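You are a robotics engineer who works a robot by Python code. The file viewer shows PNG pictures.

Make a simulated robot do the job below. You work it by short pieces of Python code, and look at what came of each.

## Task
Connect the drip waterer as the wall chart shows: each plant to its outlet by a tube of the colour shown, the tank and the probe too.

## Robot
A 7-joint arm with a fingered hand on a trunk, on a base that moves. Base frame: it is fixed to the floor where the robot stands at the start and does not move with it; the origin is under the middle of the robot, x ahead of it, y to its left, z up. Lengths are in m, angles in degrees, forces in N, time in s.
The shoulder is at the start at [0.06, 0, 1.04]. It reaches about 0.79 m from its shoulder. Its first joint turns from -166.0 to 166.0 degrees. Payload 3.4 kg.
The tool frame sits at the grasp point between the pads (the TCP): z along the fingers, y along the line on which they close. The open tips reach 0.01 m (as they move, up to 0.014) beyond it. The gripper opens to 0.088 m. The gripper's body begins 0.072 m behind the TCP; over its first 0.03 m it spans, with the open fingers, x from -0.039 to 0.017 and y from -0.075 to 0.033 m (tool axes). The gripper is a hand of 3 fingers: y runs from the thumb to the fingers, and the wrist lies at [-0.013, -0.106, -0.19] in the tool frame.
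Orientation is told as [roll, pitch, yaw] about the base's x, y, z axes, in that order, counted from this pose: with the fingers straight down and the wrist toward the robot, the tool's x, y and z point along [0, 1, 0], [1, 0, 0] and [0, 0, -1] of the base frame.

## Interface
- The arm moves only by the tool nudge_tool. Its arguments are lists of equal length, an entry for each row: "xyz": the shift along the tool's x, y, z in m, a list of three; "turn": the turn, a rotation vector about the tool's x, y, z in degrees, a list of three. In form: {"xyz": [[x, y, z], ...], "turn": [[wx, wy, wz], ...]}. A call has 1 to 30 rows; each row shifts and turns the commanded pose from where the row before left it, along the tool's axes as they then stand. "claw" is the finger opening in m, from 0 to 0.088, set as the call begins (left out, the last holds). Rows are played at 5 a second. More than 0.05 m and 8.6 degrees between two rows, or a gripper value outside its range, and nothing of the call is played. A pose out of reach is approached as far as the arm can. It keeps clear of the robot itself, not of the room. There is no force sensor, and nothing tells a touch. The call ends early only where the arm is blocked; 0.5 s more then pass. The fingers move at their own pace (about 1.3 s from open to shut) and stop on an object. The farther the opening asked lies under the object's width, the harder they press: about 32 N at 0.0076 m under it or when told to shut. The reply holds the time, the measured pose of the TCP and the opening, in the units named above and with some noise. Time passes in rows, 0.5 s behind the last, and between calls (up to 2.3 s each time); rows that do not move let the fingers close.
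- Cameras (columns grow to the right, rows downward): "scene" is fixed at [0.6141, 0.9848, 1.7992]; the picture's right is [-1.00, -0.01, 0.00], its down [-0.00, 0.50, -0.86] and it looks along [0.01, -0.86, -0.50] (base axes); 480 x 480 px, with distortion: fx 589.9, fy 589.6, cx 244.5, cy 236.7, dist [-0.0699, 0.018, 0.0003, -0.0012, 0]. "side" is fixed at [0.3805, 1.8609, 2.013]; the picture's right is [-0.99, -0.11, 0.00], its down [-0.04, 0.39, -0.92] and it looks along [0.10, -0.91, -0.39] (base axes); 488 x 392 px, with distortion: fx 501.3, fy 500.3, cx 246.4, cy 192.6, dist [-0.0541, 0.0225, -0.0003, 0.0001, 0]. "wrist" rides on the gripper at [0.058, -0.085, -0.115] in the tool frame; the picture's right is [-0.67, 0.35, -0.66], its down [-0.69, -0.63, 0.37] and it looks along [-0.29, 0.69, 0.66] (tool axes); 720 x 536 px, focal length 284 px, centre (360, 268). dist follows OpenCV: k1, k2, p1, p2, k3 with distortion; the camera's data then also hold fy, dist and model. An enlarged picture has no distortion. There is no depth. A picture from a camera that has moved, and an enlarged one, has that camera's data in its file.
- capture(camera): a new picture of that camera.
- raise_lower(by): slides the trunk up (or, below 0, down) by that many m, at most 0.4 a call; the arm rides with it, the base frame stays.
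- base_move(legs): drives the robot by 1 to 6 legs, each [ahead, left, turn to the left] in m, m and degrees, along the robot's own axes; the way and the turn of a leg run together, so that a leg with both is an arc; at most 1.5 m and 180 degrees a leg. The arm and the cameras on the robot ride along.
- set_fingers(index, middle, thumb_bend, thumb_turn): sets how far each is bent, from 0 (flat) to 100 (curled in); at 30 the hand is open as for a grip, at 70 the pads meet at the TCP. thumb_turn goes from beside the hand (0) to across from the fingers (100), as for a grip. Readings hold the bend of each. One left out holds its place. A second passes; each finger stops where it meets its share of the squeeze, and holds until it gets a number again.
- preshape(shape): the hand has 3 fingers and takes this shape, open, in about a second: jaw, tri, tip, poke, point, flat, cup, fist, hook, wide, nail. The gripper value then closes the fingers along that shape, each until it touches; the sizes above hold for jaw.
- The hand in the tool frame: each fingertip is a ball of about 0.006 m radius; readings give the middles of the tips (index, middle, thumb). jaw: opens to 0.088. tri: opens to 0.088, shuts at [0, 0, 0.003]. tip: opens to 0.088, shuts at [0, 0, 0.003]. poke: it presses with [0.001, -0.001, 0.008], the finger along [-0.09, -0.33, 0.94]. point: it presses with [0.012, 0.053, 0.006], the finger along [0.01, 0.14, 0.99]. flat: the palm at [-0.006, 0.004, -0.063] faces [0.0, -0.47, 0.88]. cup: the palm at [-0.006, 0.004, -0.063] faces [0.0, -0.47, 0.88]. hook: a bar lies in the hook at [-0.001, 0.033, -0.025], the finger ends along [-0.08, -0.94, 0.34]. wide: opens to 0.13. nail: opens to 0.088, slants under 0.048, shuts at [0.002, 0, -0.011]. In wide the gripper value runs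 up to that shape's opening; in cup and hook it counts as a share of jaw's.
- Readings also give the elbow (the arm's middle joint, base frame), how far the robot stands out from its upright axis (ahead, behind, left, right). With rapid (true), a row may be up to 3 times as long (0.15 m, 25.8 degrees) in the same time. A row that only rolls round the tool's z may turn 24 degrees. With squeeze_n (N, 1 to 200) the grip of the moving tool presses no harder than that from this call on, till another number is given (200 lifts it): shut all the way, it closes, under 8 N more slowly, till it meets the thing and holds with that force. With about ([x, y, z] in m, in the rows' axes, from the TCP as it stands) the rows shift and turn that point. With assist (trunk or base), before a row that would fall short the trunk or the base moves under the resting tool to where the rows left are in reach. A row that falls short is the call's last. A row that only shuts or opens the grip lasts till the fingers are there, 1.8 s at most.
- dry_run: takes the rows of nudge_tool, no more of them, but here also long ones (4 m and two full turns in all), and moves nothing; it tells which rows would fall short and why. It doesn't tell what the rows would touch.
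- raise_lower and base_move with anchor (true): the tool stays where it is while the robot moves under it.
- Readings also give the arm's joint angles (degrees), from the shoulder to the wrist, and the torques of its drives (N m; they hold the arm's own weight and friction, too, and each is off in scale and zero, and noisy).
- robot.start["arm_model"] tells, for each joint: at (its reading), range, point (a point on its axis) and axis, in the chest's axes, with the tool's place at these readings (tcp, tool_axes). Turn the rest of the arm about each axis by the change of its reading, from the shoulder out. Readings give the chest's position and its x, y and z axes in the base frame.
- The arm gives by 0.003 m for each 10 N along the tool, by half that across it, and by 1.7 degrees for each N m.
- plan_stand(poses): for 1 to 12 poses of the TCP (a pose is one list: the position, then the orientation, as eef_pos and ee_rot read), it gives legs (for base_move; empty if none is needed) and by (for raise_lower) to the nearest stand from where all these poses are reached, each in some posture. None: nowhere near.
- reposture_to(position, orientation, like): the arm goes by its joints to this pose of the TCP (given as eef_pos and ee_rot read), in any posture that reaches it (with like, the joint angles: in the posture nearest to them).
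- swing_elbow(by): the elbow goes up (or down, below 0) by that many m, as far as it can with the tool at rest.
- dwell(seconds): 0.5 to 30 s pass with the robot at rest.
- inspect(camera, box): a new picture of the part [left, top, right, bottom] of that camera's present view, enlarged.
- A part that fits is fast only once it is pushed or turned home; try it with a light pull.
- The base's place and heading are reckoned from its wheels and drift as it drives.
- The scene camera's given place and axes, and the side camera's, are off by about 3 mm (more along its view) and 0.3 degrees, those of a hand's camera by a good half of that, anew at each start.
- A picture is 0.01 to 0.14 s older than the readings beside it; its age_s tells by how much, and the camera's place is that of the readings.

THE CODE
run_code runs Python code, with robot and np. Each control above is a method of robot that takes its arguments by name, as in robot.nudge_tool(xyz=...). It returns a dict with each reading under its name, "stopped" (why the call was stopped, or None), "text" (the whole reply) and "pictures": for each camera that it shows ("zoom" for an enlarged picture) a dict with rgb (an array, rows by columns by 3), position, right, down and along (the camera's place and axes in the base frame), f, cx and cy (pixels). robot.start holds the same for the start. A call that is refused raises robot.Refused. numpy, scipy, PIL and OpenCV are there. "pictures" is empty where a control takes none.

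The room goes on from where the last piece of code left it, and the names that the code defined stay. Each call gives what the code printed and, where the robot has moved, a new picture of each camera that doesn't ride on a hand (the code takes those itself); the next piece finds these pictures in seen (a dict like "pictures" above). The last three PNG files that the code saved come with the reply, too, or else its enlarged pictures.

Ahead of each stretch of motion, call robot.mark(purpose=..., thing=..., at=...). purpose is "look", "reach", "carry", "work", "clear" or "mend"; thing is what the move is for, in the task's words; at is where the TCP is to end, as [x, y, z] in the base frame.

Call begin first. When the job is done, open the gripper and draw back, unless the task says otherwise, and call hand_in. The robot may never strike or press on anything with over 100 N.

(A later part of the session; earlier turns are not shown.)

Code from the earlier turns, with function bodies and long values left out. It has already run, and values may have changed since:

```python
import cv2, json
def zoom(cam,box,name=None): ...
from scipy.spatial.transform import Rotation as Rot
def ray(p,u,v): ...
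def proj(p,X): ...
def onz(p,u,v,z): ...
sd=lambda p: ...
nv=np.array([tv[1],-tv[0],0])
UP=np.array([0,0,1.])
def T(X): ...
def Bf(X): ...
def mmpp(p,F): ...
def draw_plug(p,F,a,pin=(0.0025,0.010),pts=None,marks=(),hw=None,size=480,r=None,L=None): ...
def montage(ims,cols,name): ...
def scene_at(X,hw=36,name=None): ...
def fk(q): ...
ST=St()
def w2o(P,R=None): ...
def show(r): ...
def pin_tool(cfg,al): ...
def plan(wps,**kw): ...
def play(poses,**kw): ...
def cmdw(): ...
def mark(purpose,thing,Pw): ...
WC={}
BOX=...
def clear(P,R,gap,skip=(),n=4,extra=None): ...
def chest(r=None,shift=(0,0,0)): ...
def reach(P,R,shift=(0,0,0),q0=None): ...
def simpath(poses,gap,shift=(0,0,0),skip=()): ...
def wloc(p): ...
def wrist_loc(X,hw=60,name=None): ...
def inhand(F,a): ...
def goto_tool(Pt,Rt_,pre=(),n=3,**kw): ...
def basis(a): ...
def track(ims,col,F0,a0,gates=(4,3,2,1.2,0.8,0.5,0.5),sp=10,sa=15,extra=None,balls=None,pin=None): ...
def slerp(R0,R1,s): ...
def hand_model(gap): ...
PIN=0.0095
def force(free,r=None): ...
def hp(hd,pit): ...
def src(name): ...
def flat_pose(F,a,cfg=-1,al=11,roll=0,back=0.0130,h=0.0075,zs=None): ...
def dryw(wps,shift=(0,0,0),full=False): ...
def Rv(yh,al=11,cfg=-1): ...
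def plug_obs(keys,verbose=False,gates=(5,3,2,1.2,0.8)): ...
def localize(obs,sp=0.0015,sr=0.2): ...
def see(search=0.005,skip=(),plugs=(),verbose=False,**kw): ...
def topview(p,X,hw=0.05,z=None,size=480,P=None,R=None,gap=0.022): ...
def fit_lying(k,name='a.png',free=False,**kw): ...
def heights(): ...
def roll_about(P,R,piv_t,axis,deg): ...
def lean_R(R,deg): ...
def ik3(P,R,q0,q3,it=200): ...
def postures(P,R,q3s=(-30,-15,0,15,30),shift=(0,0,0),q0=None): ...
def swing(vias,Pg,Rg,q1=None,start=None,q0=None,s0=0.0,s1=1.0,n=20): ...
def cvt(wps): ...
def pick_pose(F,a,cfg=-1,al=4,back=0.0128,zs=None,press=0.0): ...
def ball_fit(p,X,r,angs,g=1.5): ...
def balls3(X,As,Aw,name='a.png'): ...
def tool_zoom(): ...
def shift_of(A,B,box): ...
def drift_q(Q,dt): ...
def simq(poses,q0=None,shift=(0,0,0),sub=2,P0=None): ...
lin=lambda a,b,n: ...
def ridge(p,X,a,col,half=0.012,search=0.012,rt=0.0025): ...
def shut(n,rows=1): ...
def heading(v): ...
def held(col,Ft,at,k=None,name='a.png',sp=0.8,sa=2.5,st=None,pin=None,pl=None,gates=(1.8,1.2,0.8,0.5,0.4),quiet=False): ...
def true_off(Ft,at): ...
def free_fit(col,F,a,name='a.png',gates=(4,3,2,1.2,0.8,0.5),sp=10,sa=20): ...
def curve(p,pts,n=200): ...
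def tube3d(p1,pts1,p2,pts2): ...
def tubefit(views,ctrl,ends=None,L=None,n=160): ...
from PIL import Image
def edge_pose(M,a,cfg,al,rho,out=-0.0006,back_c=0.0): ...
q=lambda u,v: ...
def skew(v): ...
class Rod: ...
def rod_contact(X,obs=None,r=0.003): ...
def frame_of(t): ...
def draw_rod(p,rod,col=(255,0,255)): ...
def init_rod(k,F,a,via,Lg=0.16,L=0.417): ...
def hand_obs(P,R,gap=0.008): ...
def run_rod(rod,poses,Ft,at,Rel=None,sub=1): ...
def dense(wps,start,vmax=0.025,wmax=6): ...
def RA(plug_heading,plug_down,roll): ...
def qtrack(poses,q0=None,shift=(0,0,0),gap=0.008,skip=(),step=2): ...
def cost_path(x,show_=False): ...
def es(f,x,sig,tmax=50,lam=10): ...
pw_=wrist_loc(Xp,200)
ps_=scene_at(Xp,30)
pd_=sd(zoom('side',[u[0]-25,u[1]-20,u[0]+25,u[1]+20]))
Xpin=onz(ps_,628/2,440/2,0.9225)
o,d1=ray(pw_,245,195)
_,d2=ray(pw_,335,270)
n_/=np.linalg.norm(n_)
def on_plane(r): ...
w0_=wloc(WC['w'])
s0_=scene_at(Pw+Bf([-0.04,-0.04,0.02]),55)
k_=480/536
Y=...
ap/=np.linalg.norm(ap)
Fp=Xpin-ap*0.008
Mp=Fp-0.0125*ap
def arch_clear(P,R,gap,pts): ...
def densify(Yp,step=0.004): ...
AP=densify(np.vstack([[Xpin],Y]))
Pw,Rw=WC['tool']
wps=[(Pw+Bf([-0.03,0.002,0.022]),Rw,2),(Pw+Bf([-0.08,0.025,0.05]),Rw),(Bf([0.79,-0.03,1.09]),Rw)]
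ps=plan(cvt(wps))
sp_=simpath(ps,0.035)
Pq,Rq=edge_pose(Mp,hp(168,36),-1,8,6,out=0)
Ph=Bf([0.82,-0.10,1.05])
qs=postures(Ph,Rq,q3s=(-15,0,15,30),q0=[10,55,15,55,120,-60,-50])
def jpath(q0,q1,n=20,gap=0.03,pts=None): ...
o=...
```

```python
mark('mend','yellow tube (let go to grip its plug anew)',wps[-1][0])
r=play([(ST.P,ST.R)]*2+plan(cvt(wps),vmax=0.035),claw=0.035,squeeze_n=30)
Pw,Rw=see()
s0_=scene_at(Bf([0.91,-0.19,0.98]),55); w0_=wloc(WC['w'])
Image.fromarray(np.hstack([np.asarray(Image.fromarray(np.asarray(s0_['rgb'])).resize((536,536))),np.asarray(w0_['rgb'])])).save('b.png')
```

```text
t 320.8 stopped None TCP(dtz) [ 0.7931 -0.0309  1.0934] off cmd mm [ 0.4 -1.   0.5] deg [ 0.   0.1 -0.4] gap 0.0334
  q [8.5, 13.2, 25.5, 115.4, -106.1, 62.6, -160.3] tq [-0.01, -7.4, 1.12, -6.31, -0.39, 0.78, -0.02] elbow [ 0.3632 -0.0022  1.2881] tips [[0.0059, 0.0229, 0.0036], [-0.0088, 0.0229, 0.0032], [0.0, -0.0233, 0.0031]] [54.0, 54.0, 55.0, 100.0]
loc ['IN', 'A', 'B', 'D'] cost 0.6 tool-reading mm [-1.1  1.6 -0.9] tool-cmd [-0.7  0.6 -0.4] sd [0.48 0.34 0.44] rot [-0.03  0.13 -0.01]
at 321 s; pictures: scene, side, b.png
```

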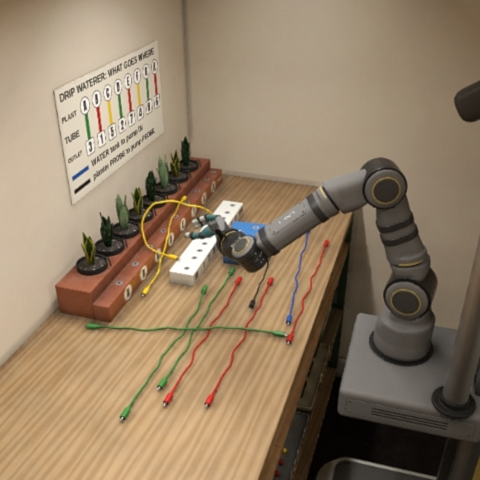

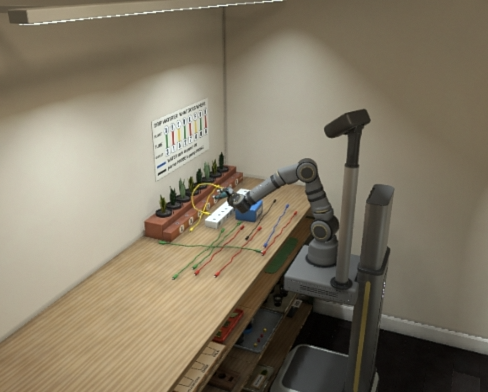

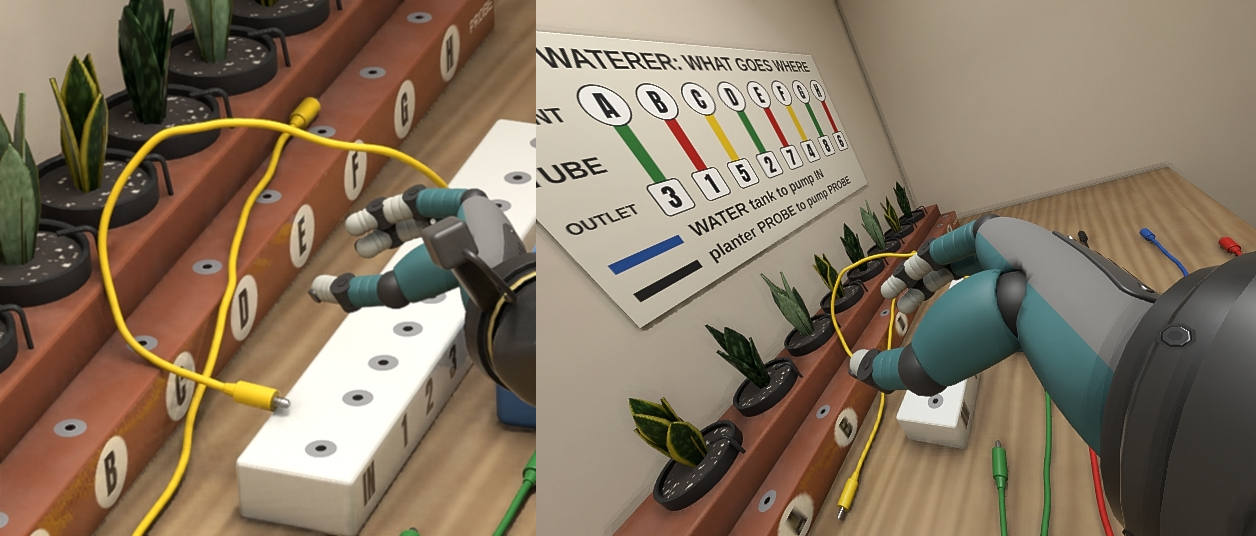

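```python
Xg=Bf([0.895,-0.135,0.93]); ps_=scene_at(Xg,14)
sd0=sd(robot.capture(camera='side')['pictures']['side']); u=[int(round(v)) for v in proj(sd0,Xg)]
pd_=sd(zoom('side',[u[0]-15,u[1]-12,u[0]+15,u[1]+12])); pw_=wrist_loc(Xg,70)
print(proj(wloc(WC['w']),Xg))
montage([np.asarray(ps_['rgb']),np.asarray(Image.fromarray(np.asarray(pd_['rgb'])).resize((598,480)))[:,59:539],np.asarray(pw_['rgb'])[28:508,120:600]],3,'b.png')
```

```text
[366.8115 372.8723]
at 321 s; pictures: b.png
```

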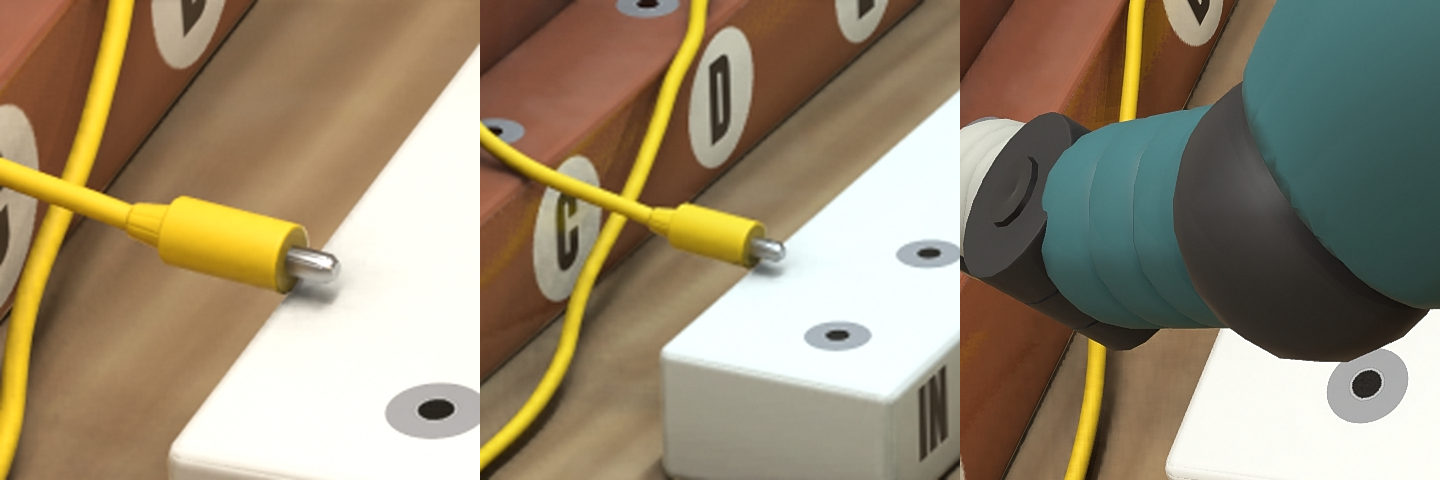

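```python
F0=onz(ps_,294,259,0.9263); a0=hp(168,8)
Fp,ap,u=track([ps_,pd_],'y',F0,a0,gates=(4,3,2,1.2,0.8,0.5),sp=5,sa=15,extra=lambda F,a:[(F[2]-0.9263)/0.0003])
montage([draw_plug(p,Fp,ap,pts=uu,hw=30/mmpp(p,Fp),pin=(0.0025,PIN)) for p,uu in zip((ps_,pd_),u)],2,'a.png')
print('F',T(Fp),'heading',round(heading(ap),1),'pitch',round(np.degrees(np.arcsin(ap[2])),1),WC['ne'],round(WC['so'].cost,1),np.round(WC['sd'],2))
Mp=Fp-0.0125*ap; dn_=-np.degrees(np.arcsin(ap[2]))
for hd in (165,175,185):
  for rho_ in (0,12,25,40):
    P_,R_=edge_pose(Mp,hp(hd,dn_),-1,8,rho_ or 1e-6,out=0)
    W=T(P_+R_@np.array([-0.013,-0.106,-0.19]))
    print(hd,rho_,reach(P_,R_)[0],np.round(W,3),clear(P_,R_,0.022,n=2),[np.round(q).astype(int).tolist() for q in postures(P_,R_,q3s=(0,20))[:2]])
print(ST.last['chest position'],T(chest()[0]))
```

```text
F [ 0.8858 -0.1367  0.9265] heading 175.0 pitch -2.0 [126, 124] 16.1 [0.16 0.38 0.21 1.62 0.61]
165 0 0.669 [ 0.935 -0.038  1.12 ] [('mtip-pump', 1.1), ('mid-pump', 6.6)] []
165 12 0.663 [ 0.923 -0.079  1.138] [('mtip-pump', -2.5), ('mid-pump', 1.2)] []
165 25 0.659 [ 0.91  -0.126  1.147] [('mtip-pump', -5.4), ('mid-pump', -4.7)] []
165 40 0.657 [ 0.895 -0.181  1.143] [('mid-pump', -9.7), ('mtip-pump', -4.6)] []
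175 0 0.651 [ 0.917 -0.033  1.12 ] [('mtip-pump', 1.7), ('mid-pump', 6.7)] []
175 12 0.652 [ 0.913 -0.075  1.138] [('mtip-pump', -1.4), ('mid-pump', 1.5)] []
175 25 0.657 [ 0.908 -0.124  1.147] [('mid-pump', -3.6), ('mtip-pump', -2.8)] []
175 40 0.664 [ 0.903 -0.181  1.143] [('mid-pump', -5.2), ('mtip-pump', -2.5)] []
185 0 0.633 [ 0.898 -0.031  1.12 ] [('mtip-pump', 3.2), ('ttip-pump', 6.7)] []
185 12 0.641 [ 0.901 -0.074  1.138] [('mtip-pump', 0.9), ('mid-pump', 3.7)] []
185 25 0.654 [ 0.905 -0.122  1.147] [('mtip-pump', -0.1), ('mid-pump', 0.6)] []
185 40 0.671 [ 0.91  -0.179  1.143] [('mtip-pump', -0.1), ('mid-pump', 0.3)] []
[0.1929, -0.0571, 1.0399] [ 0.2107 -0.003   1.0399]
at 321 s; pictures: a.png
```

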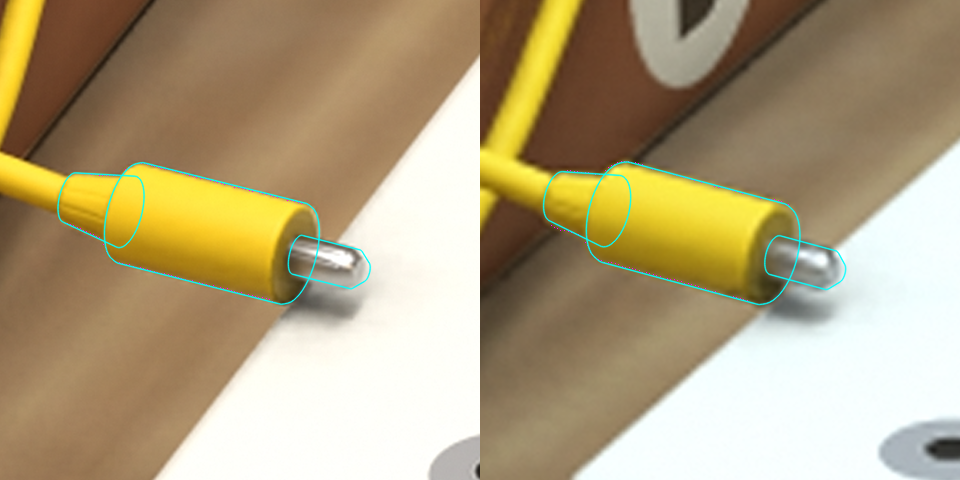

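```python
for hd in (183,190):
  for al in (-8,-12,-15):
    for rho_ in (1e-6,-12):
        a_=hp(hd,2); P_,R_=edge_pose(Fp-0.0128*a_,a_,-1,al,rho_,out=0.0005)
        qs=postures(P_,R_,q3s=(0,),q0=[5,60,0,40,130,-80,-50])
        print(hd,al,round(rho_),reach(P_,R_)[0],reach(P_,R_,shift=(0,0,0.07))[0],clear(P_,R_,0.024,n=2),clear(P_,R_,0.012,n=1),[np.round(q).astype(int).tolist() for q in qs[:2]])
```

```text
183 -8 0 0.583 0.578 [('mtip-pump', 2.1), ('mid-pump', 5.8)] [('mtip-pump', 1.8)] []
183 -8 -12 0.578 0.577 [('mtip-pump', 5.1), ('ttip-pump', 6.5)] [('mtip-pump', 3.8)] []
183 -12 0 0.57 0.565 [('mtip-pump', 1.9), ('mid-pump', 5.2)] [('mtip-pump', 1.6)] [[3, 67, 0, 29, 142, -70, -83], [3, 67, 0, 29, -38, 70, 98]]
183 -12 -12 0.565 0.564 [('mtip-pump', 4.8), ('ttip-pump', 6.6)] [('mtip-pump', 3.5)] [[-1, 66, 0, 35, 128, -70, -74], [-1, 66, 0, 35, -52, 70, 106]]
183 -15 0 0.56 0.556 [('mtip-pump', 1.8), ('mid-pump', 4.7)] [('mtip-pump', 1.5)] [[3, 61, 0, 40, 140, -64, -77], [3, 61, 0, 40, -40, 64, 103]]
183 -15 -12 0.555 0.554 [('mtip-pump', 4.5), ('ttip-pump', 6.6)] [('mtip-pump', 3.3)] [[-1, 62, 0, 44, 126, -65, -68], [-1, 62, 0, 44, -54, 65, 112]]
190 -8 0 0.571 0.566 [('mtip-pump', 3.7), ('ttip-pump', 6.0)] [('mtip-pump', 2.9)] [[3, 68, 0, 27, 144, -70, -92], [3, 68, 0, 27, -36, 70, 88]]
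190 -8 -12 0.561 0.56 [('ttip-pump', 4.3), ('mtip-pump', 6.3)] [('mtip-pump', 4.6)] [[0, 64, 0, 39, 129, -67, -80], [0, 64, 0, 39, -51, 67, 100]]
190 -12 0 0.558 0.553 [('mtip-pump', 3.6), ('ttip-pump', 6.1)] [('mtip-pump', 2.7)] [[4, 60, 0, 42, 142, -61, -85], [4, 60, 0, 42, -38, 61, 95]]
190 -12 -12 0.548 0.547 [('ttip-pump', 4.3), ('mtip-pump', 6.0)] [('mtip-pump', 4.4)] [[0, 59, 0, 49, 126, -61, -73], [0, 59, 0, 49, -54, 61, 107]]
190 -15 0 0.548 0.544 [('mtip-pump', 3.5), ('ttip-pump', 6.1)] [('mtip-pump', 2.6)] [[4, 56, 0, 49, 141, -56, -81], [4, 56, 0, 49, -39, 56, 99]]
190 -15 -12 0.539 0.538 [('ttip-pump', 4.3), ('mtip-pump', 5.9)] [('mtip-pump', 4.2)] [[0, 56, 0, 55, 123, -56, -68], [0, 56, 0, 55, -57, 56, 112]]
at 321 s; pictures: none, as the robot has not moved
```

```python
R0T=np.array([[0,1,0],[1,0,0],[0,0,-1.]]).T
def reposture(P,R,like):
    Po,Ro=w2o(P,R); rpy=Rot.from_matrix(Ro@R0T.T).as_euler('xyz',degrees=True)
    r=robot.reposture_to(position=[float(v) for v in Po],orientation=[float(v) for v in rpy],like=[float(v) for v in like]); ST.last=r; ST.P,ST.R=Po,Ro; show(r); return r
a1=hp(190,2); Pq,Rq=edge_pose(Fp-0.0128*a1,a1,-1,-8,-10,out=0.0011)
Ph=Pq+Bf([-0.06,0.01,0.085])
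qs=postures(Ph,Rq,q3s=(0,),q0=[0,50,0,55,129,-67,-80]); print(np.round(qs[:2]))
for o in jpath(ST.last['joint angles'],qs[0],12,pts=AP): print(o)
```

```text
[[ -1.  39.   0.  65. 130. -66. -79.]
 [ -1.  39.   0.  65. -50.  66. 101.]]
([0.79, -0.03, 1.09], ('mtip-pump', 164.3), ('itip', np.float64(190.5)))
([0.8, -0.03, 1.04], ('mid-pump', 101.4), ('mid', np.float64(148.8)))
([0.8, -0.0, 1.0], ('mid-pump', 84.7), ('itip', np.float64(144.1)))
([0.82, 0.03, 1.0], ('mid-table', 74.9), ('itip', np.float64(166.5)))
([0.85, 0.05, 1.01], ('mid-table', 99.0), ('itip', np.float64(195.3)))
([0.89, 0.05, 1.05], ('mtip-pots', 109.2), ('ttip', np.float64(205.1)))
([0.92, 0.03, 1.08], ('mtip-plants', 85.4), ('ttip', np.float64(176.0)))
([0.93, -0.02, 1.1], ('itip-plants', 70.8), ('ttip', np.float64(140.2)))
([0.93, -0.07, 1.11], ('itip-plants', 74.0), ('ttip', np.float64(103.7)))
([0.91, -0.11, 1.09], ('itip-plants', 92.0), ('mtip', np.float64(57.3)))
([0.88, -0.13, 1.06], ('ttip-pump', 117.1), ('mid', np.float64(54.1)))
([0.84, -0.12, 1.02], ('ttip-pump', 83.1), ('itip', np.float64(84.7)))
at 321 s; pictures: none, as the robot has not moved
```

```python
mark('mend','yellow tube plug (reach it anew)',Ph)
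r=reposture(Ph,Rq,[-1,39,0,65,130,-66,-79]); print(r['text'][:300])
Pw,Rw=see(search=0.008)
Fp,ap=free_fit('y',Fp,ap,sp=5,sa=10)
Image.fromarray(np.asarray(WC['w']['rgb'])).save('w.png')
```

```text
t 325.6 stopped None TCP(dtz) [ 0.8402 -0.1223  1.0169] off cmd mm [0.5 1.2 0.7] deg [-0.1 -0.1  0.2] gap 0.0334
  q [-1.4, 39.0, -1.0, 64.9, 130.8, -65.9, -79.5] tq [0.17, -10.73, 0.27, -7.32, -0.39, 0.1, 0.01] elbow [0.4592 0.0001 1.2213] tips [[0.0059, 0.0229, 0.0036], [-0.0093, 0.0241, 0.0033], [0.0, -0.0233, 0.0031]] [54.0, 54.0, 55.0, 100.0]
clock: 325.6
eef_pos: [0.7608, -0.3536, 1.0169]
ee_rot: [10.1, -10.1, -97.0]
finger_gap: 0.0334
shape: jaw
bend: [54.0, 54.0, 55.0, 100.0]
fingertips: [[0.0059, 0.0229, 0.0036], [-0.0093, 0.0241, 0.0033], [0.0, -0.0233, 0.0031]]
joint angles: [-1.4, 39.0, -1.0, 64.9, 130.8, -65.9, -79.5]
joint torqu
loc ['IN', 'B', '1', 'C', '2', '3', 'D', 'E', 'F', 'PR'] cost 3.8 tool-reading mm [-3.3  0.1 -0.7] tool-cmd [-2.9  1.2 -0.1] sd [0.18 0.11 0.19] rot [-0.11 -0.05  0.09]
F [ 0.8865 -0.1373  0.9259] heading 174.2 pitch -1.3 [160, 127] 22.5 [0.06 0.08 0.09 0.7  0.14]
at 326 s; pictures: scene, side, a.png, w.png
```

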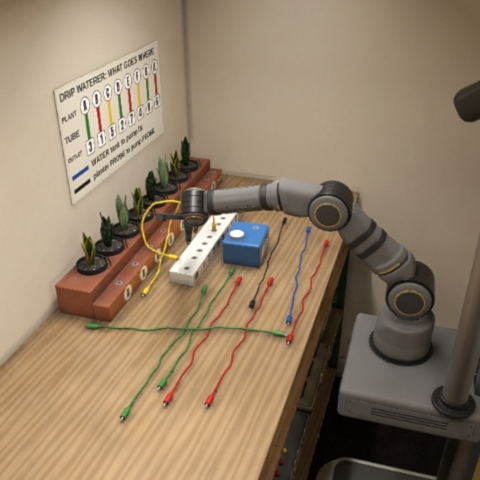

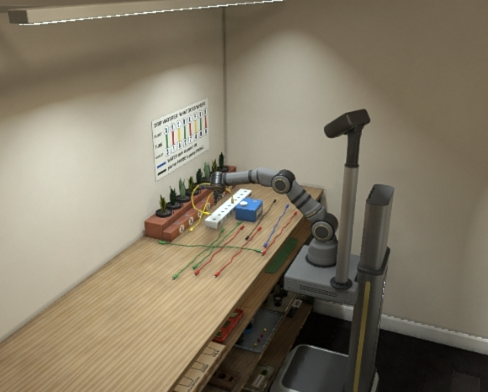

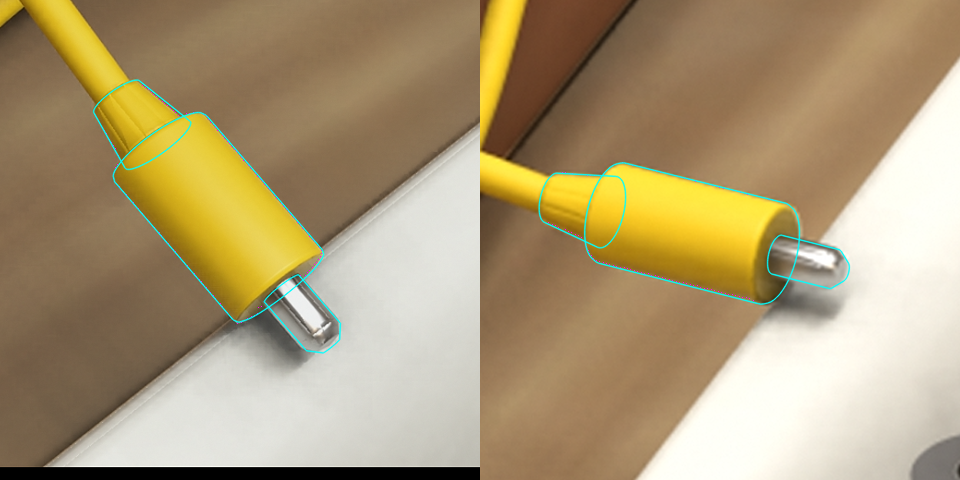

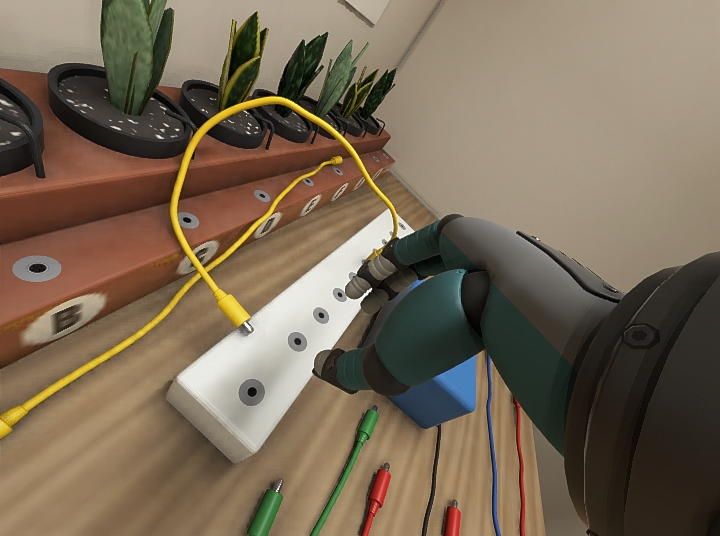

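```python
a1=hp(186,1.3); Pq,Rq=edge_pose(Fp-0.0126*a1,a1,-1,-9,-10,out=0.0009); Pq=Pq+Rq[:,1]*0.0022
print(reach(Pq,Rq),clear(Pq,Rq,0.024),Rq.T@(Fp-Pq),Rq.T@ap)
Pv=Pq+UP*0.016-nv*0.004
mark('mend','yellow tube plug (reach it anew)',Pq)
ps=plan(cvt([(Pv+UP*0.02-nv*0.01,Rq),(Pv,Rq,2)])); sp_=simpath(ps,0.024); print(sp_)
if sp_[3]<0.002:
    r=play(ps,claw=0.024)
    Pw,Rw=see(); print('tool-target',np.round(T(Pw-Pv)*1000,1),np.round(np.degrees(Rot.from_matrix(Rw@Rq.T).as_rotvec()),1))
    Fp,ap=free_fit('y',Fp,ap,sp=2,sa=5)
```

```text
(np.float64(0.571), [0, 70, -1, 27, 133, -72, -83], 0.0001) [('mtip-pump', 5.6), ('ttip-pump', 6.4), ('thumb-pump', 9.3), ('mid-pump', 10.7)] [-0.0146 -0.0022  0.0019] [-0.9613 -0.2022 -0.1871]
(5, [('ttip-pump', 16.8), ('mtip-pump', 19.8), ('thumb-pump', 22.9), ('mid-pump', 26.0), ('itip-pump', 37.3)], [0, 70, 0, 24, 133, -75, -85], 0.0001)
t 327.0 stopped None TCP(dtz) [ 0.9    -0.1385  0.9456] off cmd mm [ 0.6  0.  -1.2] deg [ 0.1 -0.  -0.1] gap 0.0237
  q [0.6, 70.5, 0.7, 22.8, 132.3, -75.3, -85.6] tq [0.11, -12.81, 0.1, -7.49, -0.46, 0.3, 0.05] elbow [ 0.5299 -0.0047  1.0943] tips [[0.0048, 0.0182, 0.0036], [-0.0095, 0.0181, 0.0034], [-0.0004, -0.0193, 0.003]] [59.0, 59.0, 59.0, 100.0]
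loc ['B', 'IN', 'C', 'D', 'E', 'F', 'PR', 'G'] cost 3.5 tool-reading mm [-3.   1.   0.3] tool-cmd [-2.4  1.  -1. ] sd [0.1  0.12 0.15] rot [-0.06 -0.04  0.06]
tool-target [ 0.4 -0.2 -0.9] [ 0.2  0.1 -0.2]
F [ 0.8867 -0.1363  0.9267] heading 167.5 pitch 5.5 [105, 50] 25.1 [0.15 0.28 0.31 2.45 0.33]
at 327 s; pictures: scene, side, a.png
```

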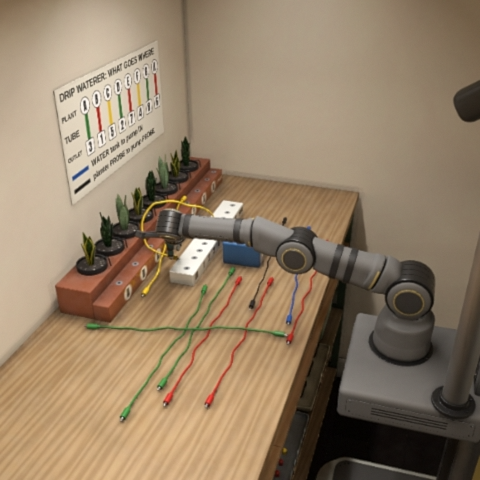

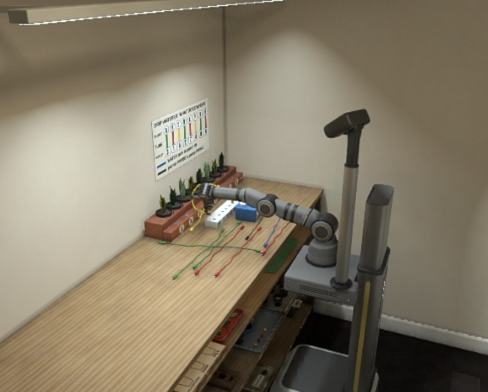

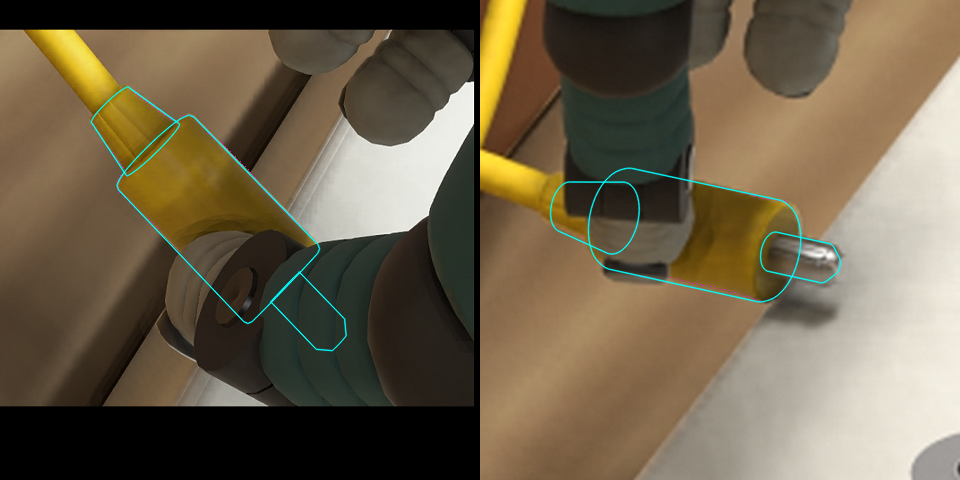

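```python
Fp=Bf([0.8866,-0.137,0.9262]); ap=hp(174,1)
r=goto_tool(Pq,Rq,n=3)
Pw,Rw=see(); print('tool-target',np.round(T(Pw-Pq)*1000,1))
Ft,at=held('y',*inhand(Fp,ap),st=None,sp=1.5,sa=4,gates=(3,2,1.2,0.8,0.5,0.4)); true_off(Ft,at)
```

```text
t 328.8 stopped None TCP(dtz) [ 0.9041 -0.1372  0.9313] off cmd mm [ 1.1  1.  -0.4] deg [ 0.2 -0.  -0.3] gap 0.0237
  q [-0.1, 74.6, -1.9, 18.8, 134.8, -74.8, -85.7] tq [0.21, -13.74, -0.3, -6.84, -0.41, 0.25, 0.06] elbow [ 0.5312 -0.0039  1.0799] tips [[0.0048, 0.0182, 0.0036], [-0.0095, 0.0181, 0.0034], [-0.0004, -0.0193, 0.003]] [59.0, 59.0, 59.0, 100.0]
loc ['B', 'IN', 'C', 'D', 'E', 'PR'] cost 7.0 tool-reading mm [-3.1  0.8 -0.8] tool-cmd [-2.   1.8 -1.2] sd [0.12 0.12 0.15] rot [-0.15 -0.04 -0.02]
tool-target [ 0.4  0.8 -0.2]
in hand F [-0.0162 -0.001   0.0023] a [-0.9511 -0.2231 -0.2136] alpha -12.7 behind [24.5 10.8 11.1] outward [3.3 0.4 2.7] give [2.  4.7 8.1] sd [0.3  0.44 0.47 3.45 0.61] [122, 0]
  cost 8.1 scene shift mm [0. 0. 0.] tool-cmd [-2.   1.8 -1.2]
  F [ 0.8856 -0.1378  0.9253] heading 172.6 pitch 0.1
  nominal tips: behind [21.6  7.1 16.4] outward [3.6 0.3 2.9]
at 329 s; pictures: scene, side, a.png
```

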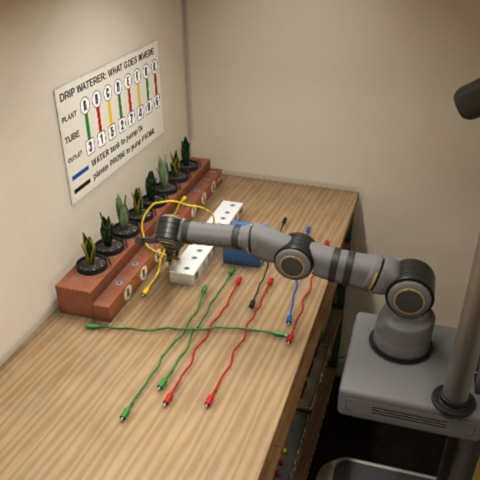

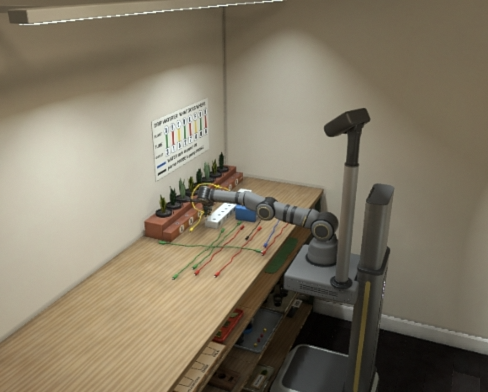

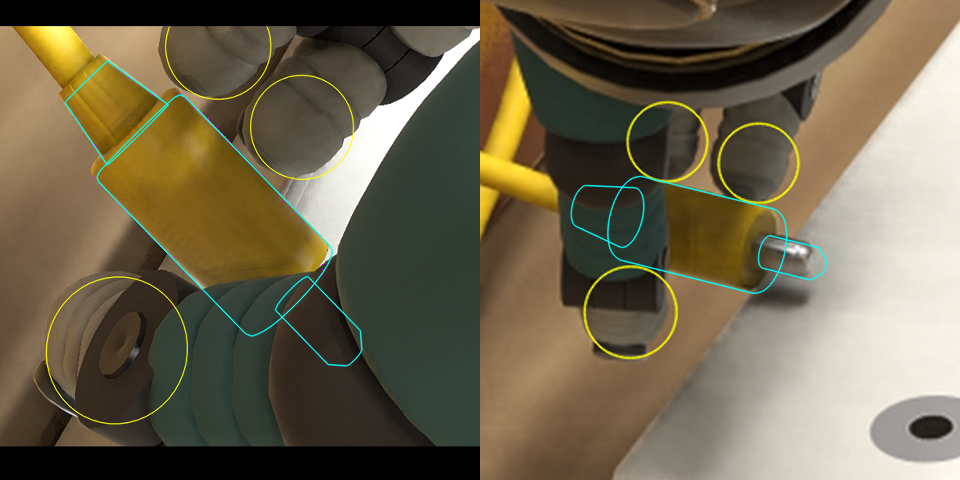

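```python
Pc,Rc=cmdw()
r=play(plan([(Pc+Rc@np.array([-0.0009,0,0.0011]),Rc,1)]))
shut(6)
Pw,Rw=see()
Ft,at=held('y',np.array([-0.0145,-0.001,0.002]),np.array([-0.985,0,-0.17]),st=1.5,sp=2,sa=6,gates=(4,3,2,1.2,0.8,0.5,0.4)); true_off(Ft,at)
```

```text
t 330.0 stopped None TCP(dtz) [ 0.9011 -0.1373  0.9301] off cmd mm [-1.2  1.3 -0.4] deg [ 0.1  0.1 -0.3] gap 0.0237
  q [0.1, 73.2, -1.0, 21.5, 133.6, -74.1, -84.6] tq [-0.03, -13.56, -0.23, -6.75, -0.45, 0.34, 0.13] elbow [ 0.5301 -0.0048  1.0834] tips [[0.0048, 0.0182, 0.0036], [-0.0095, 0.0181, 0.0034], [-0.0004, -0.0193, 0.003]] [59.0, 59.0, 59.0, 100.0]
t 331.2 stopped None TCP(dtz) [ 0.9011 -0.1373  0.93  ] off cmd mm [-1.2  1.3 -0.5] deg [ 0.3  0.1 -0.2] gap 0.0065
  q [0.1, 73.2, -1.0, 21.6, 133.6, -74.1, -84.7] tq [0.26, -13.14, 0.07, -6.8, -0.43, 0.31, 0.12] elbow [ 0.5301 -0.0048  1.0834] tips [[0.0054, 0.008, 0.0043], [-0.0086, 0.0059, 0.0037], [-0.0002, -0.0152, 0.0031]] [67.0, 69.0, 64.0, 100.0]
loc ['B', 'IN', 'C', 'D', 'E', 'F', 'PR', 'G'] cost 7.0 tool-reading mm [-1.2  0.3 -0.4] tool-cmd [-2.5  1.6 -0.9] sd [0.11 0.12 0.15] rot [-0.06  0.01  0.03]
in hand F [-0.0155 -0.0024  0.0031] a [-0.9908 -0.0609 -0.1211] alpha -7.0 behind [21.5  7.4 14.4] outward [1.3 0.2 1.8] give [-3.3 -4.6  0.5] sd [0.32 0.87 0.87 5.64 0.91] [52, 24]
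  cost 2.3 scene shift mm [ 0.8 -0.2  0.6] tool-cmd [-1.7  1.5 -0.3]
  F [ 0.8859 -0.1371  0.9241] heading -177.3 pitch -3.9
  nominal tips: behind [21.1  6.3 15.9] outward [2.2 0.4 2. ]
at 331 s; pictures: scene, side, a.png
```

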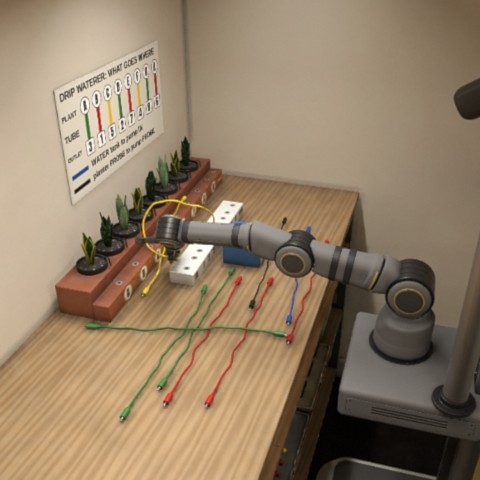

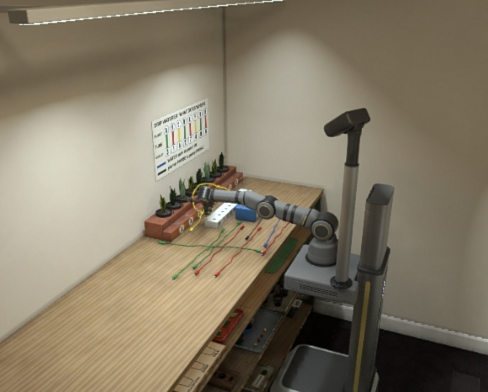

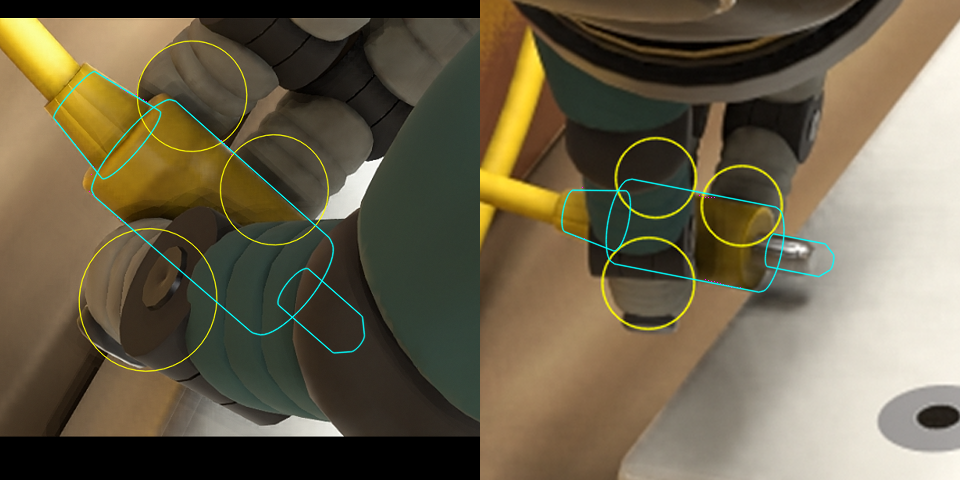

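```python
Pw,Rw=see()
for x0_ in (-0.0135,-0.0125):
    Pw,Rw=see()
    Ft,at=held('y',np.array([x0_,-0.003,0.002]),np.array([-0.985,-0.06,-0.15]),st=2.5,sp=1.5,sa=4,gates=(1.5,1.2,0.8,0.5,0.4)); true_off(Ft,at)
```

```text
loc ['B', 'IN', 'C', 'D', 'E', 'F', 'PR', 'G'] cost 7.1 tool-reading mm [-1.2  0.4 -0.4] tool-cmd [-2.4  1.6 -0.9] sd [0.11 0.12 0.15] rot [-0.06  0.02  0.03]
loc ['B', 'IN', 'C', 'D', 'E', 'F', 'PR', 'G'] cost 7.1 tool-reading mm [-1.2  0.4 -0.4] tool-cmd [-2.4  1.6 -0.9] sd [0.11 0.12 0.15] rot [-0.06  0.02  0.03]
in hand F [-0.0153 -0.003   0.0024] a [-0.9862 -0.08   -0.145 ] alpha -8.4 behind [21.6  7.5 14.1] outward [ 1.1 -0.3  1.5] give [-3.1 -4.2  0.2] sd [0.3  0.72 0.72 3.83 0.65] [56, 31]
  cost 2.6 scene shift mm [ 0.6 -0.5  0.1] tool-cmd [-1.9  1.1 -0.7]
  F [ 0.8857 -0.1368  0.9243] heading -178.6 pitch -2.7
  nominal tips: behind [21.   6.2 15.8] outward [ 1.9 -0.2  1.7]
loc ['B', 'IN', 'C', 'D', 'E', 'F', 'PR', 'G'] cost 7.1 tool-reading mm [-1.2  0.4 -0.4] tool-cmd [-2.4  1.6 -0.9] sd [0.11 0.12 0.15] rot [-0.06  0.02  0.03]
in hand F [-0.0153 -0.003   0.0024] a [-0.9862 -0.0803 -0.1448] alpha -8.4 behind [21.5  7.5 14. ] outward [ 1.1 -0.4  1.5] give [-3.1 -4.2  0.1] sd [0.3  0.72 0.72 3.83 0.65] [57, 28]
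  cost 3.5 scene shift mm [ 0.8 -0.4  0.3] tool-cmd [-1.7  1.3 -0.6]
  F [ 0.8859 -0.1366  0.9244] heading -178.6 pitch -2.7
  nominal tips: behind [20.9  6.2 15.7] outward [ 1.9 -0.2  1.7]
at 331 s; pictures: a.png
```

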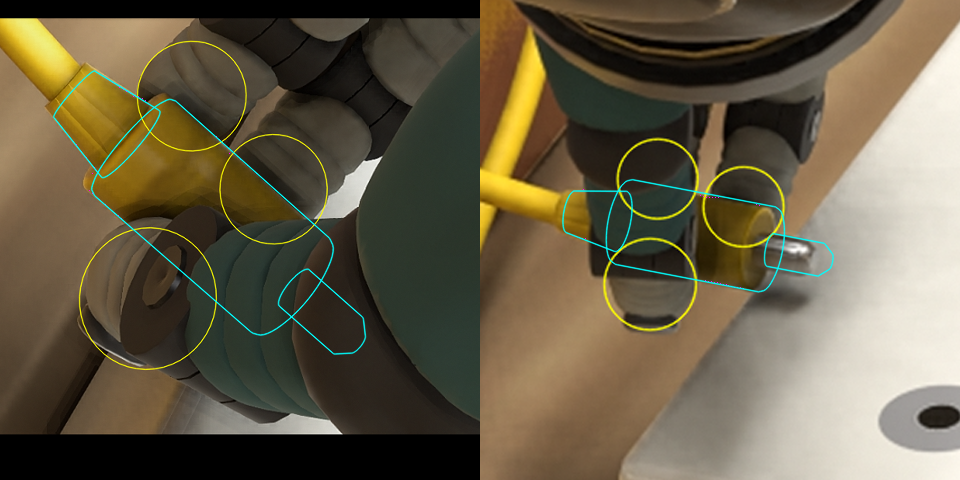

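```python
Ft=np.array([-0.0141,-0.003,0.0026]); piv_t=Ft-0.0102*at
af=hp(180,30); o_=np.sin(np.radians(30))*nv-np.cos(np.radians(30))*UP
Cc=Bf([0.8165,-0.137,0.920]); PV=Cc-0.0035*o_+0.0193*af
_,Rf=edge_pose(PV,af,-1,9,1e-6); Pf=PV-Rf@piv_t
Pw,Rw=WC['tool']
wps=[(Pw+UP*0.012-nv*0.006,Rw,2),(Bf([0.84,-0.137,0.95]),slerp(Rw,Rf,0.6)),(Pf-0.022*o_,Rf),(Pf-0.009*o_,Rf,2)]
ps=plan(cvt(wps),vmax=0.025); sp_=simpath(ps,0.008); print(sp_,T(Pf),clear(Pf,Rf,0.008),reach(Pf,Rf))
if sp_[3]<0.002:
    mark('mend','yellow tube plug (turn it in the fingers on the pump edge)',Pf)
    r=play(ps,claw=0.0,squeeze_n=10); free=np.array(r['joint torques'])
    Pw,Rw=see(); print('tool-target',np.round(T(Pw-wps[-1][0])*1000,1))
    Ft,at=held('y',Ft,at,st=2.0,sp=1.5,sa=4,gates=(3,2,1.2,0.8,0.5,0.4)); true_off(Ft,at)
```

```text
(10, [('mtip-pump', 6.1), ('itip-pump', 7.9), ('ttip-pump', 9.0), ('mid-pump', 11.3), ('thumb-pump', 12.1)], [0, 33, -5, 92, 130, -45, -54], 0.0001) [ 0.8003 -0.1392  0.9186] [('itip-pump', 4.0), ('index-pump', 6.7), ('ttip-pump', 7.6), ('thumb-pump', 9.6)] (np.float64(0.451), [0, 34, -5, 91, 130, -44, -53], 0.0)
t 333.9 stopped None TCP(dtz) [ 0.7975 -0.1397  0.9284] off cmd mm [-0.   0.7  1.4] deg [ 0.1 -0.  -0.1] gap 0.0056
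  q [-0.3, 32.9, -5.5, 90.8, 130.6, -45.1, -54.5] tq [0.32, -9.57, 0.04, -6.85, -0.3, 0.06, 0.03] elbow [ 0.4426 -0.0048  1.2429] tips [[0.006, 0.0079, 0.0041], [-0.0086, 0.0059, 0.0037], [-0.0003, -0.0134, 0.0035]] [67.0, 69.0, 64.0, 100.0]
loc ['IN', '1', '2', '3', 'C', '4', 'D', 'T', 'E', '7', '8', 'F', 'PR', 'G'] cost 3.3 tool-reading mm [-2.6  0.8 -1.6] tool-cmd [-2.7  1.5 -0.2] sd [0.08 0.11 0.13] rot [-0.05 -0.11  0.08]
tool-target [-1.   0.2  0.4]
in hand F [-0.0137 -0.0021  0.0021] a [-0.9859 -0.022  -0.1657] alpha -9.5 behind [20.   5.5 13.2] outward [ 1.3 -0.7  0.9] give [-2.8 -4.6 -1.7] sd [0.18 0.59 0.85 3.8  0.46] [59, 71]
  cost 3.5 scene shift mm [ 0.6 -1.   0.5] tool-cmd [-2.1  0.5  0.3]
  F [ 0.7834 -0.1379  0.9204] heading 178.9 pitch -11.5
  nominal tips: behind [19.4  4.7 14.2] outward [ 1.9 -0.6  1.5]
at 334 s; pictures: scene, side, a.png
```

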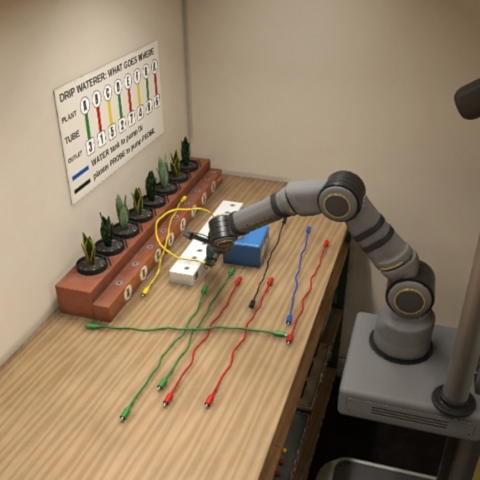

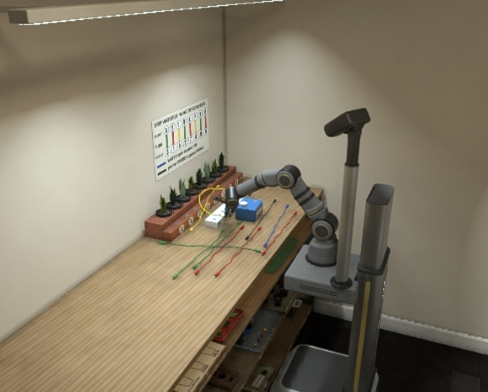

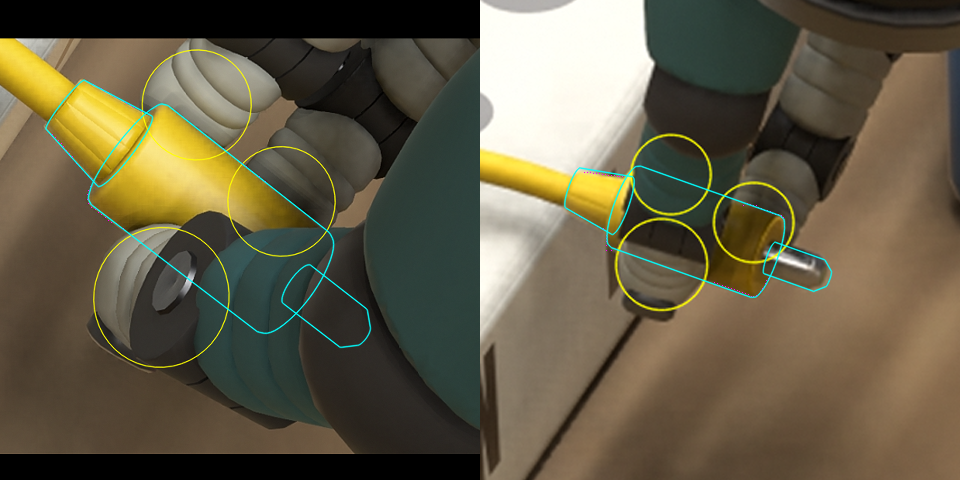

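```python
p=wrist_loc(Bf([0.817,-0.125,0.92]),90); im=np.asarray(p['rgb']).copy()
for d_,c in ((0.8145,(255,0,0)),(0.8165,(0,255,0)),(0.8185,(0,0,255))):
    for t_ in np.arange(-0.18,-0.08,0.005):
        u=proj(p,Bf([d_,t_,0.92])); cv2.circle(im,(int(u[0]),int(u[1])),1,c,-1)
Image.fromarray(im).resize((1440,1072),Image.LANCZOS).save('a.png')
```

```text
at 334 s; pictures: a.png
```

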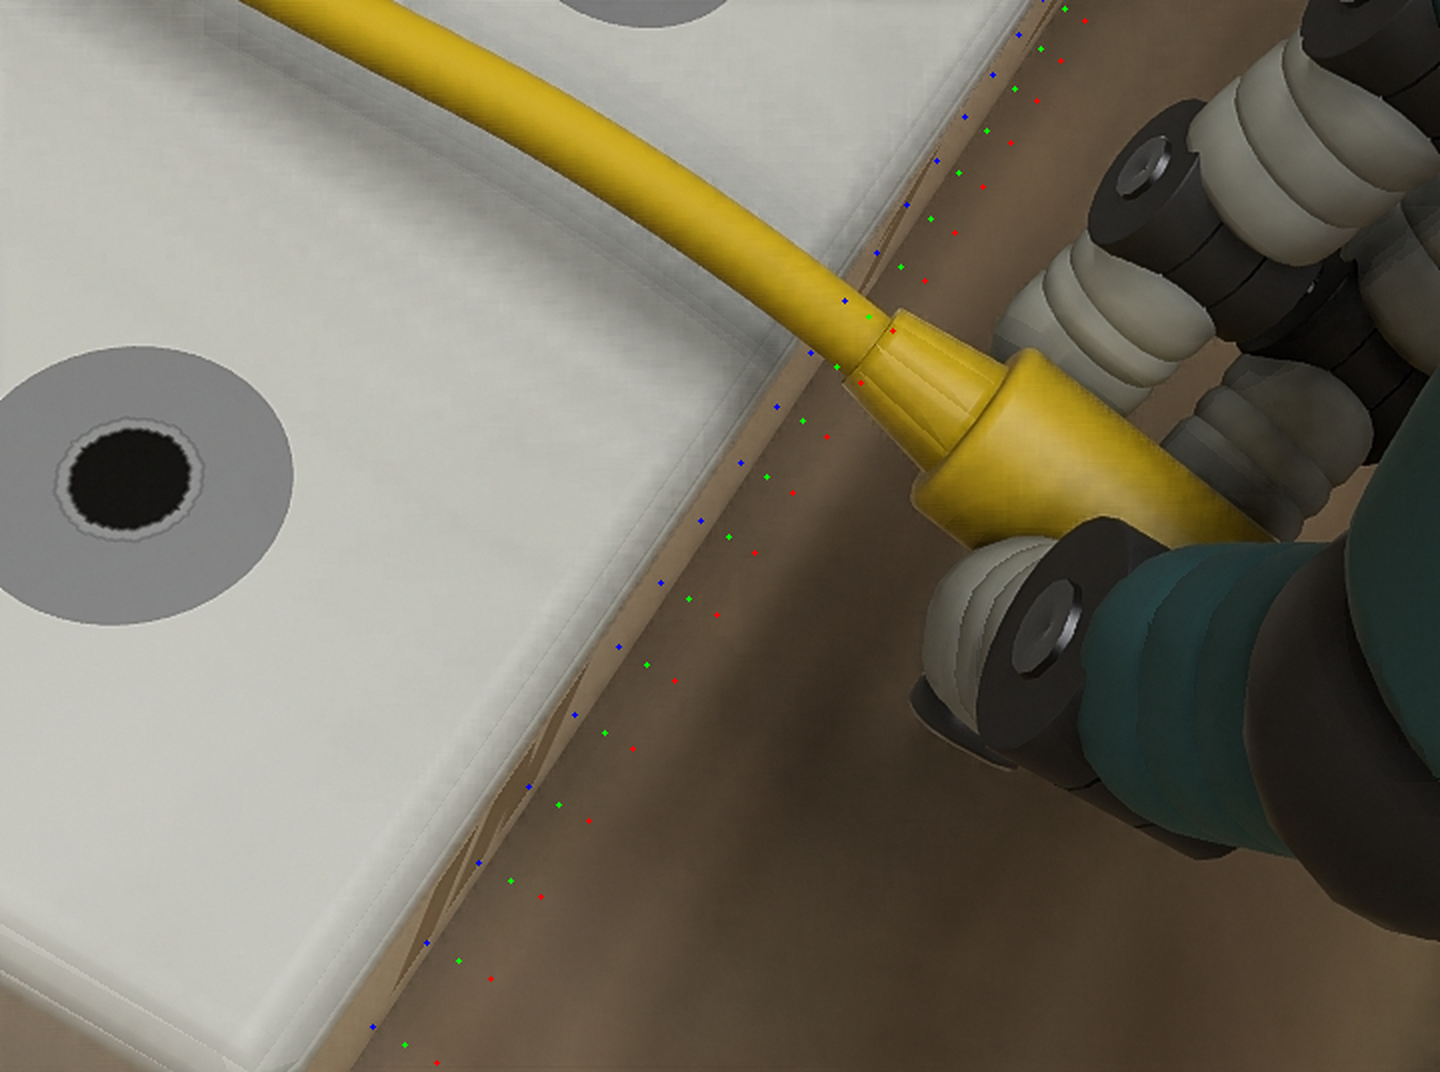

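```python
BOX['pump']=(0.8195,0.887,-0.521,-0.080,0,0.92)
piv_t=Ft-0.0102*at
Cc=Bf([0.820,-0.1375,0.920]); PV=Cc-0.0033*o_+0.0188*af; Pf=PV-Rf@piv_t
print(clear(Pf,Rf,0.008))
r=goto_tool(Pf-0.0008*o_,Rf,pre=[(Pf-0.0075*o_,Rf,1.5)],n=4); print(force(free))
Pw,Rw=see(); print('tool-target',np.round(T(Pw-Pf)*1000,1))
a_g=pin_tool(-1,5); Ft,at=held('y',piv_t+0.0102*a_g,a_g,st=2.0,sp=1.5,sa=8,gates=(4,3,2,1.2,0.8,0.5,0.4)); true_off(Ft,at)
```

```text
[('itip-pump', 3.7), ('index-pump', 6.4), ('ttip-pump', 7.4), ('thumb-pump', 9.2)]
t 335.7 stopped None TCP(dtz) [ 0.8047 -0.1399  0.9204] off cmd mm [-1.  -0.1  1.7] deg [ 0.1 -0.2  0.2] gap 0.0061
  q [-0.3, 35.1, -5.4, 88.9, 130.5, -44.9, -54.1] tq [-0.23, -8.98, 0.36, -6.63, -0.23, 0.38, 0.08] elbow [ 0.4478 -0.0057  1.2381] tips [[0.0035, 0.0073, 0.0027], [-0.0086, 0.0059, 0.0037], [-0.0005, -0.0133, 0.0022]] [69.0, 69.0, 64.0, 100.0]
[-1.1 -0.5  1.4]
loc ['IN', '1', '2', '3', 'C', '4', 'D', 'T', 'E', '7', '8', 'F', 'PR', 'G'] cost 3.4 tool-reading mm [-2.8  1.4 -1.5] tool-cmd [-3.9  1.4  0.2] sd [0.08 0.11 0.13] rot [-0.1  -0.05  0.09]
tool-target [-2.2  0.9  0.6]
in hand F [-0.0145 -0.0024  0.0037] a [-0.9966  0.0256  0.0785] alpha 4.5 behind [17.8  5.7 14.4] outward [-0.4 -0.4  0.4] give [-2.3 -4.  -2.8] sd [0.23 0.53 0.73 4.4  0.53] [74, 75]
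  cost 2.7 scene shift mm [-0.1 -0.6  0. ] tool-cmd [-3.9  0.7  0.2]
  F [ 0.7897 -0.1368  0.9102] heading -178.2 pitch -25.6
  nominal tips: behind [20.2  5.3 15. ] outward [-1.3 -0.2 -0.4]
at 336 s; pictures: scene, side, a.png
```

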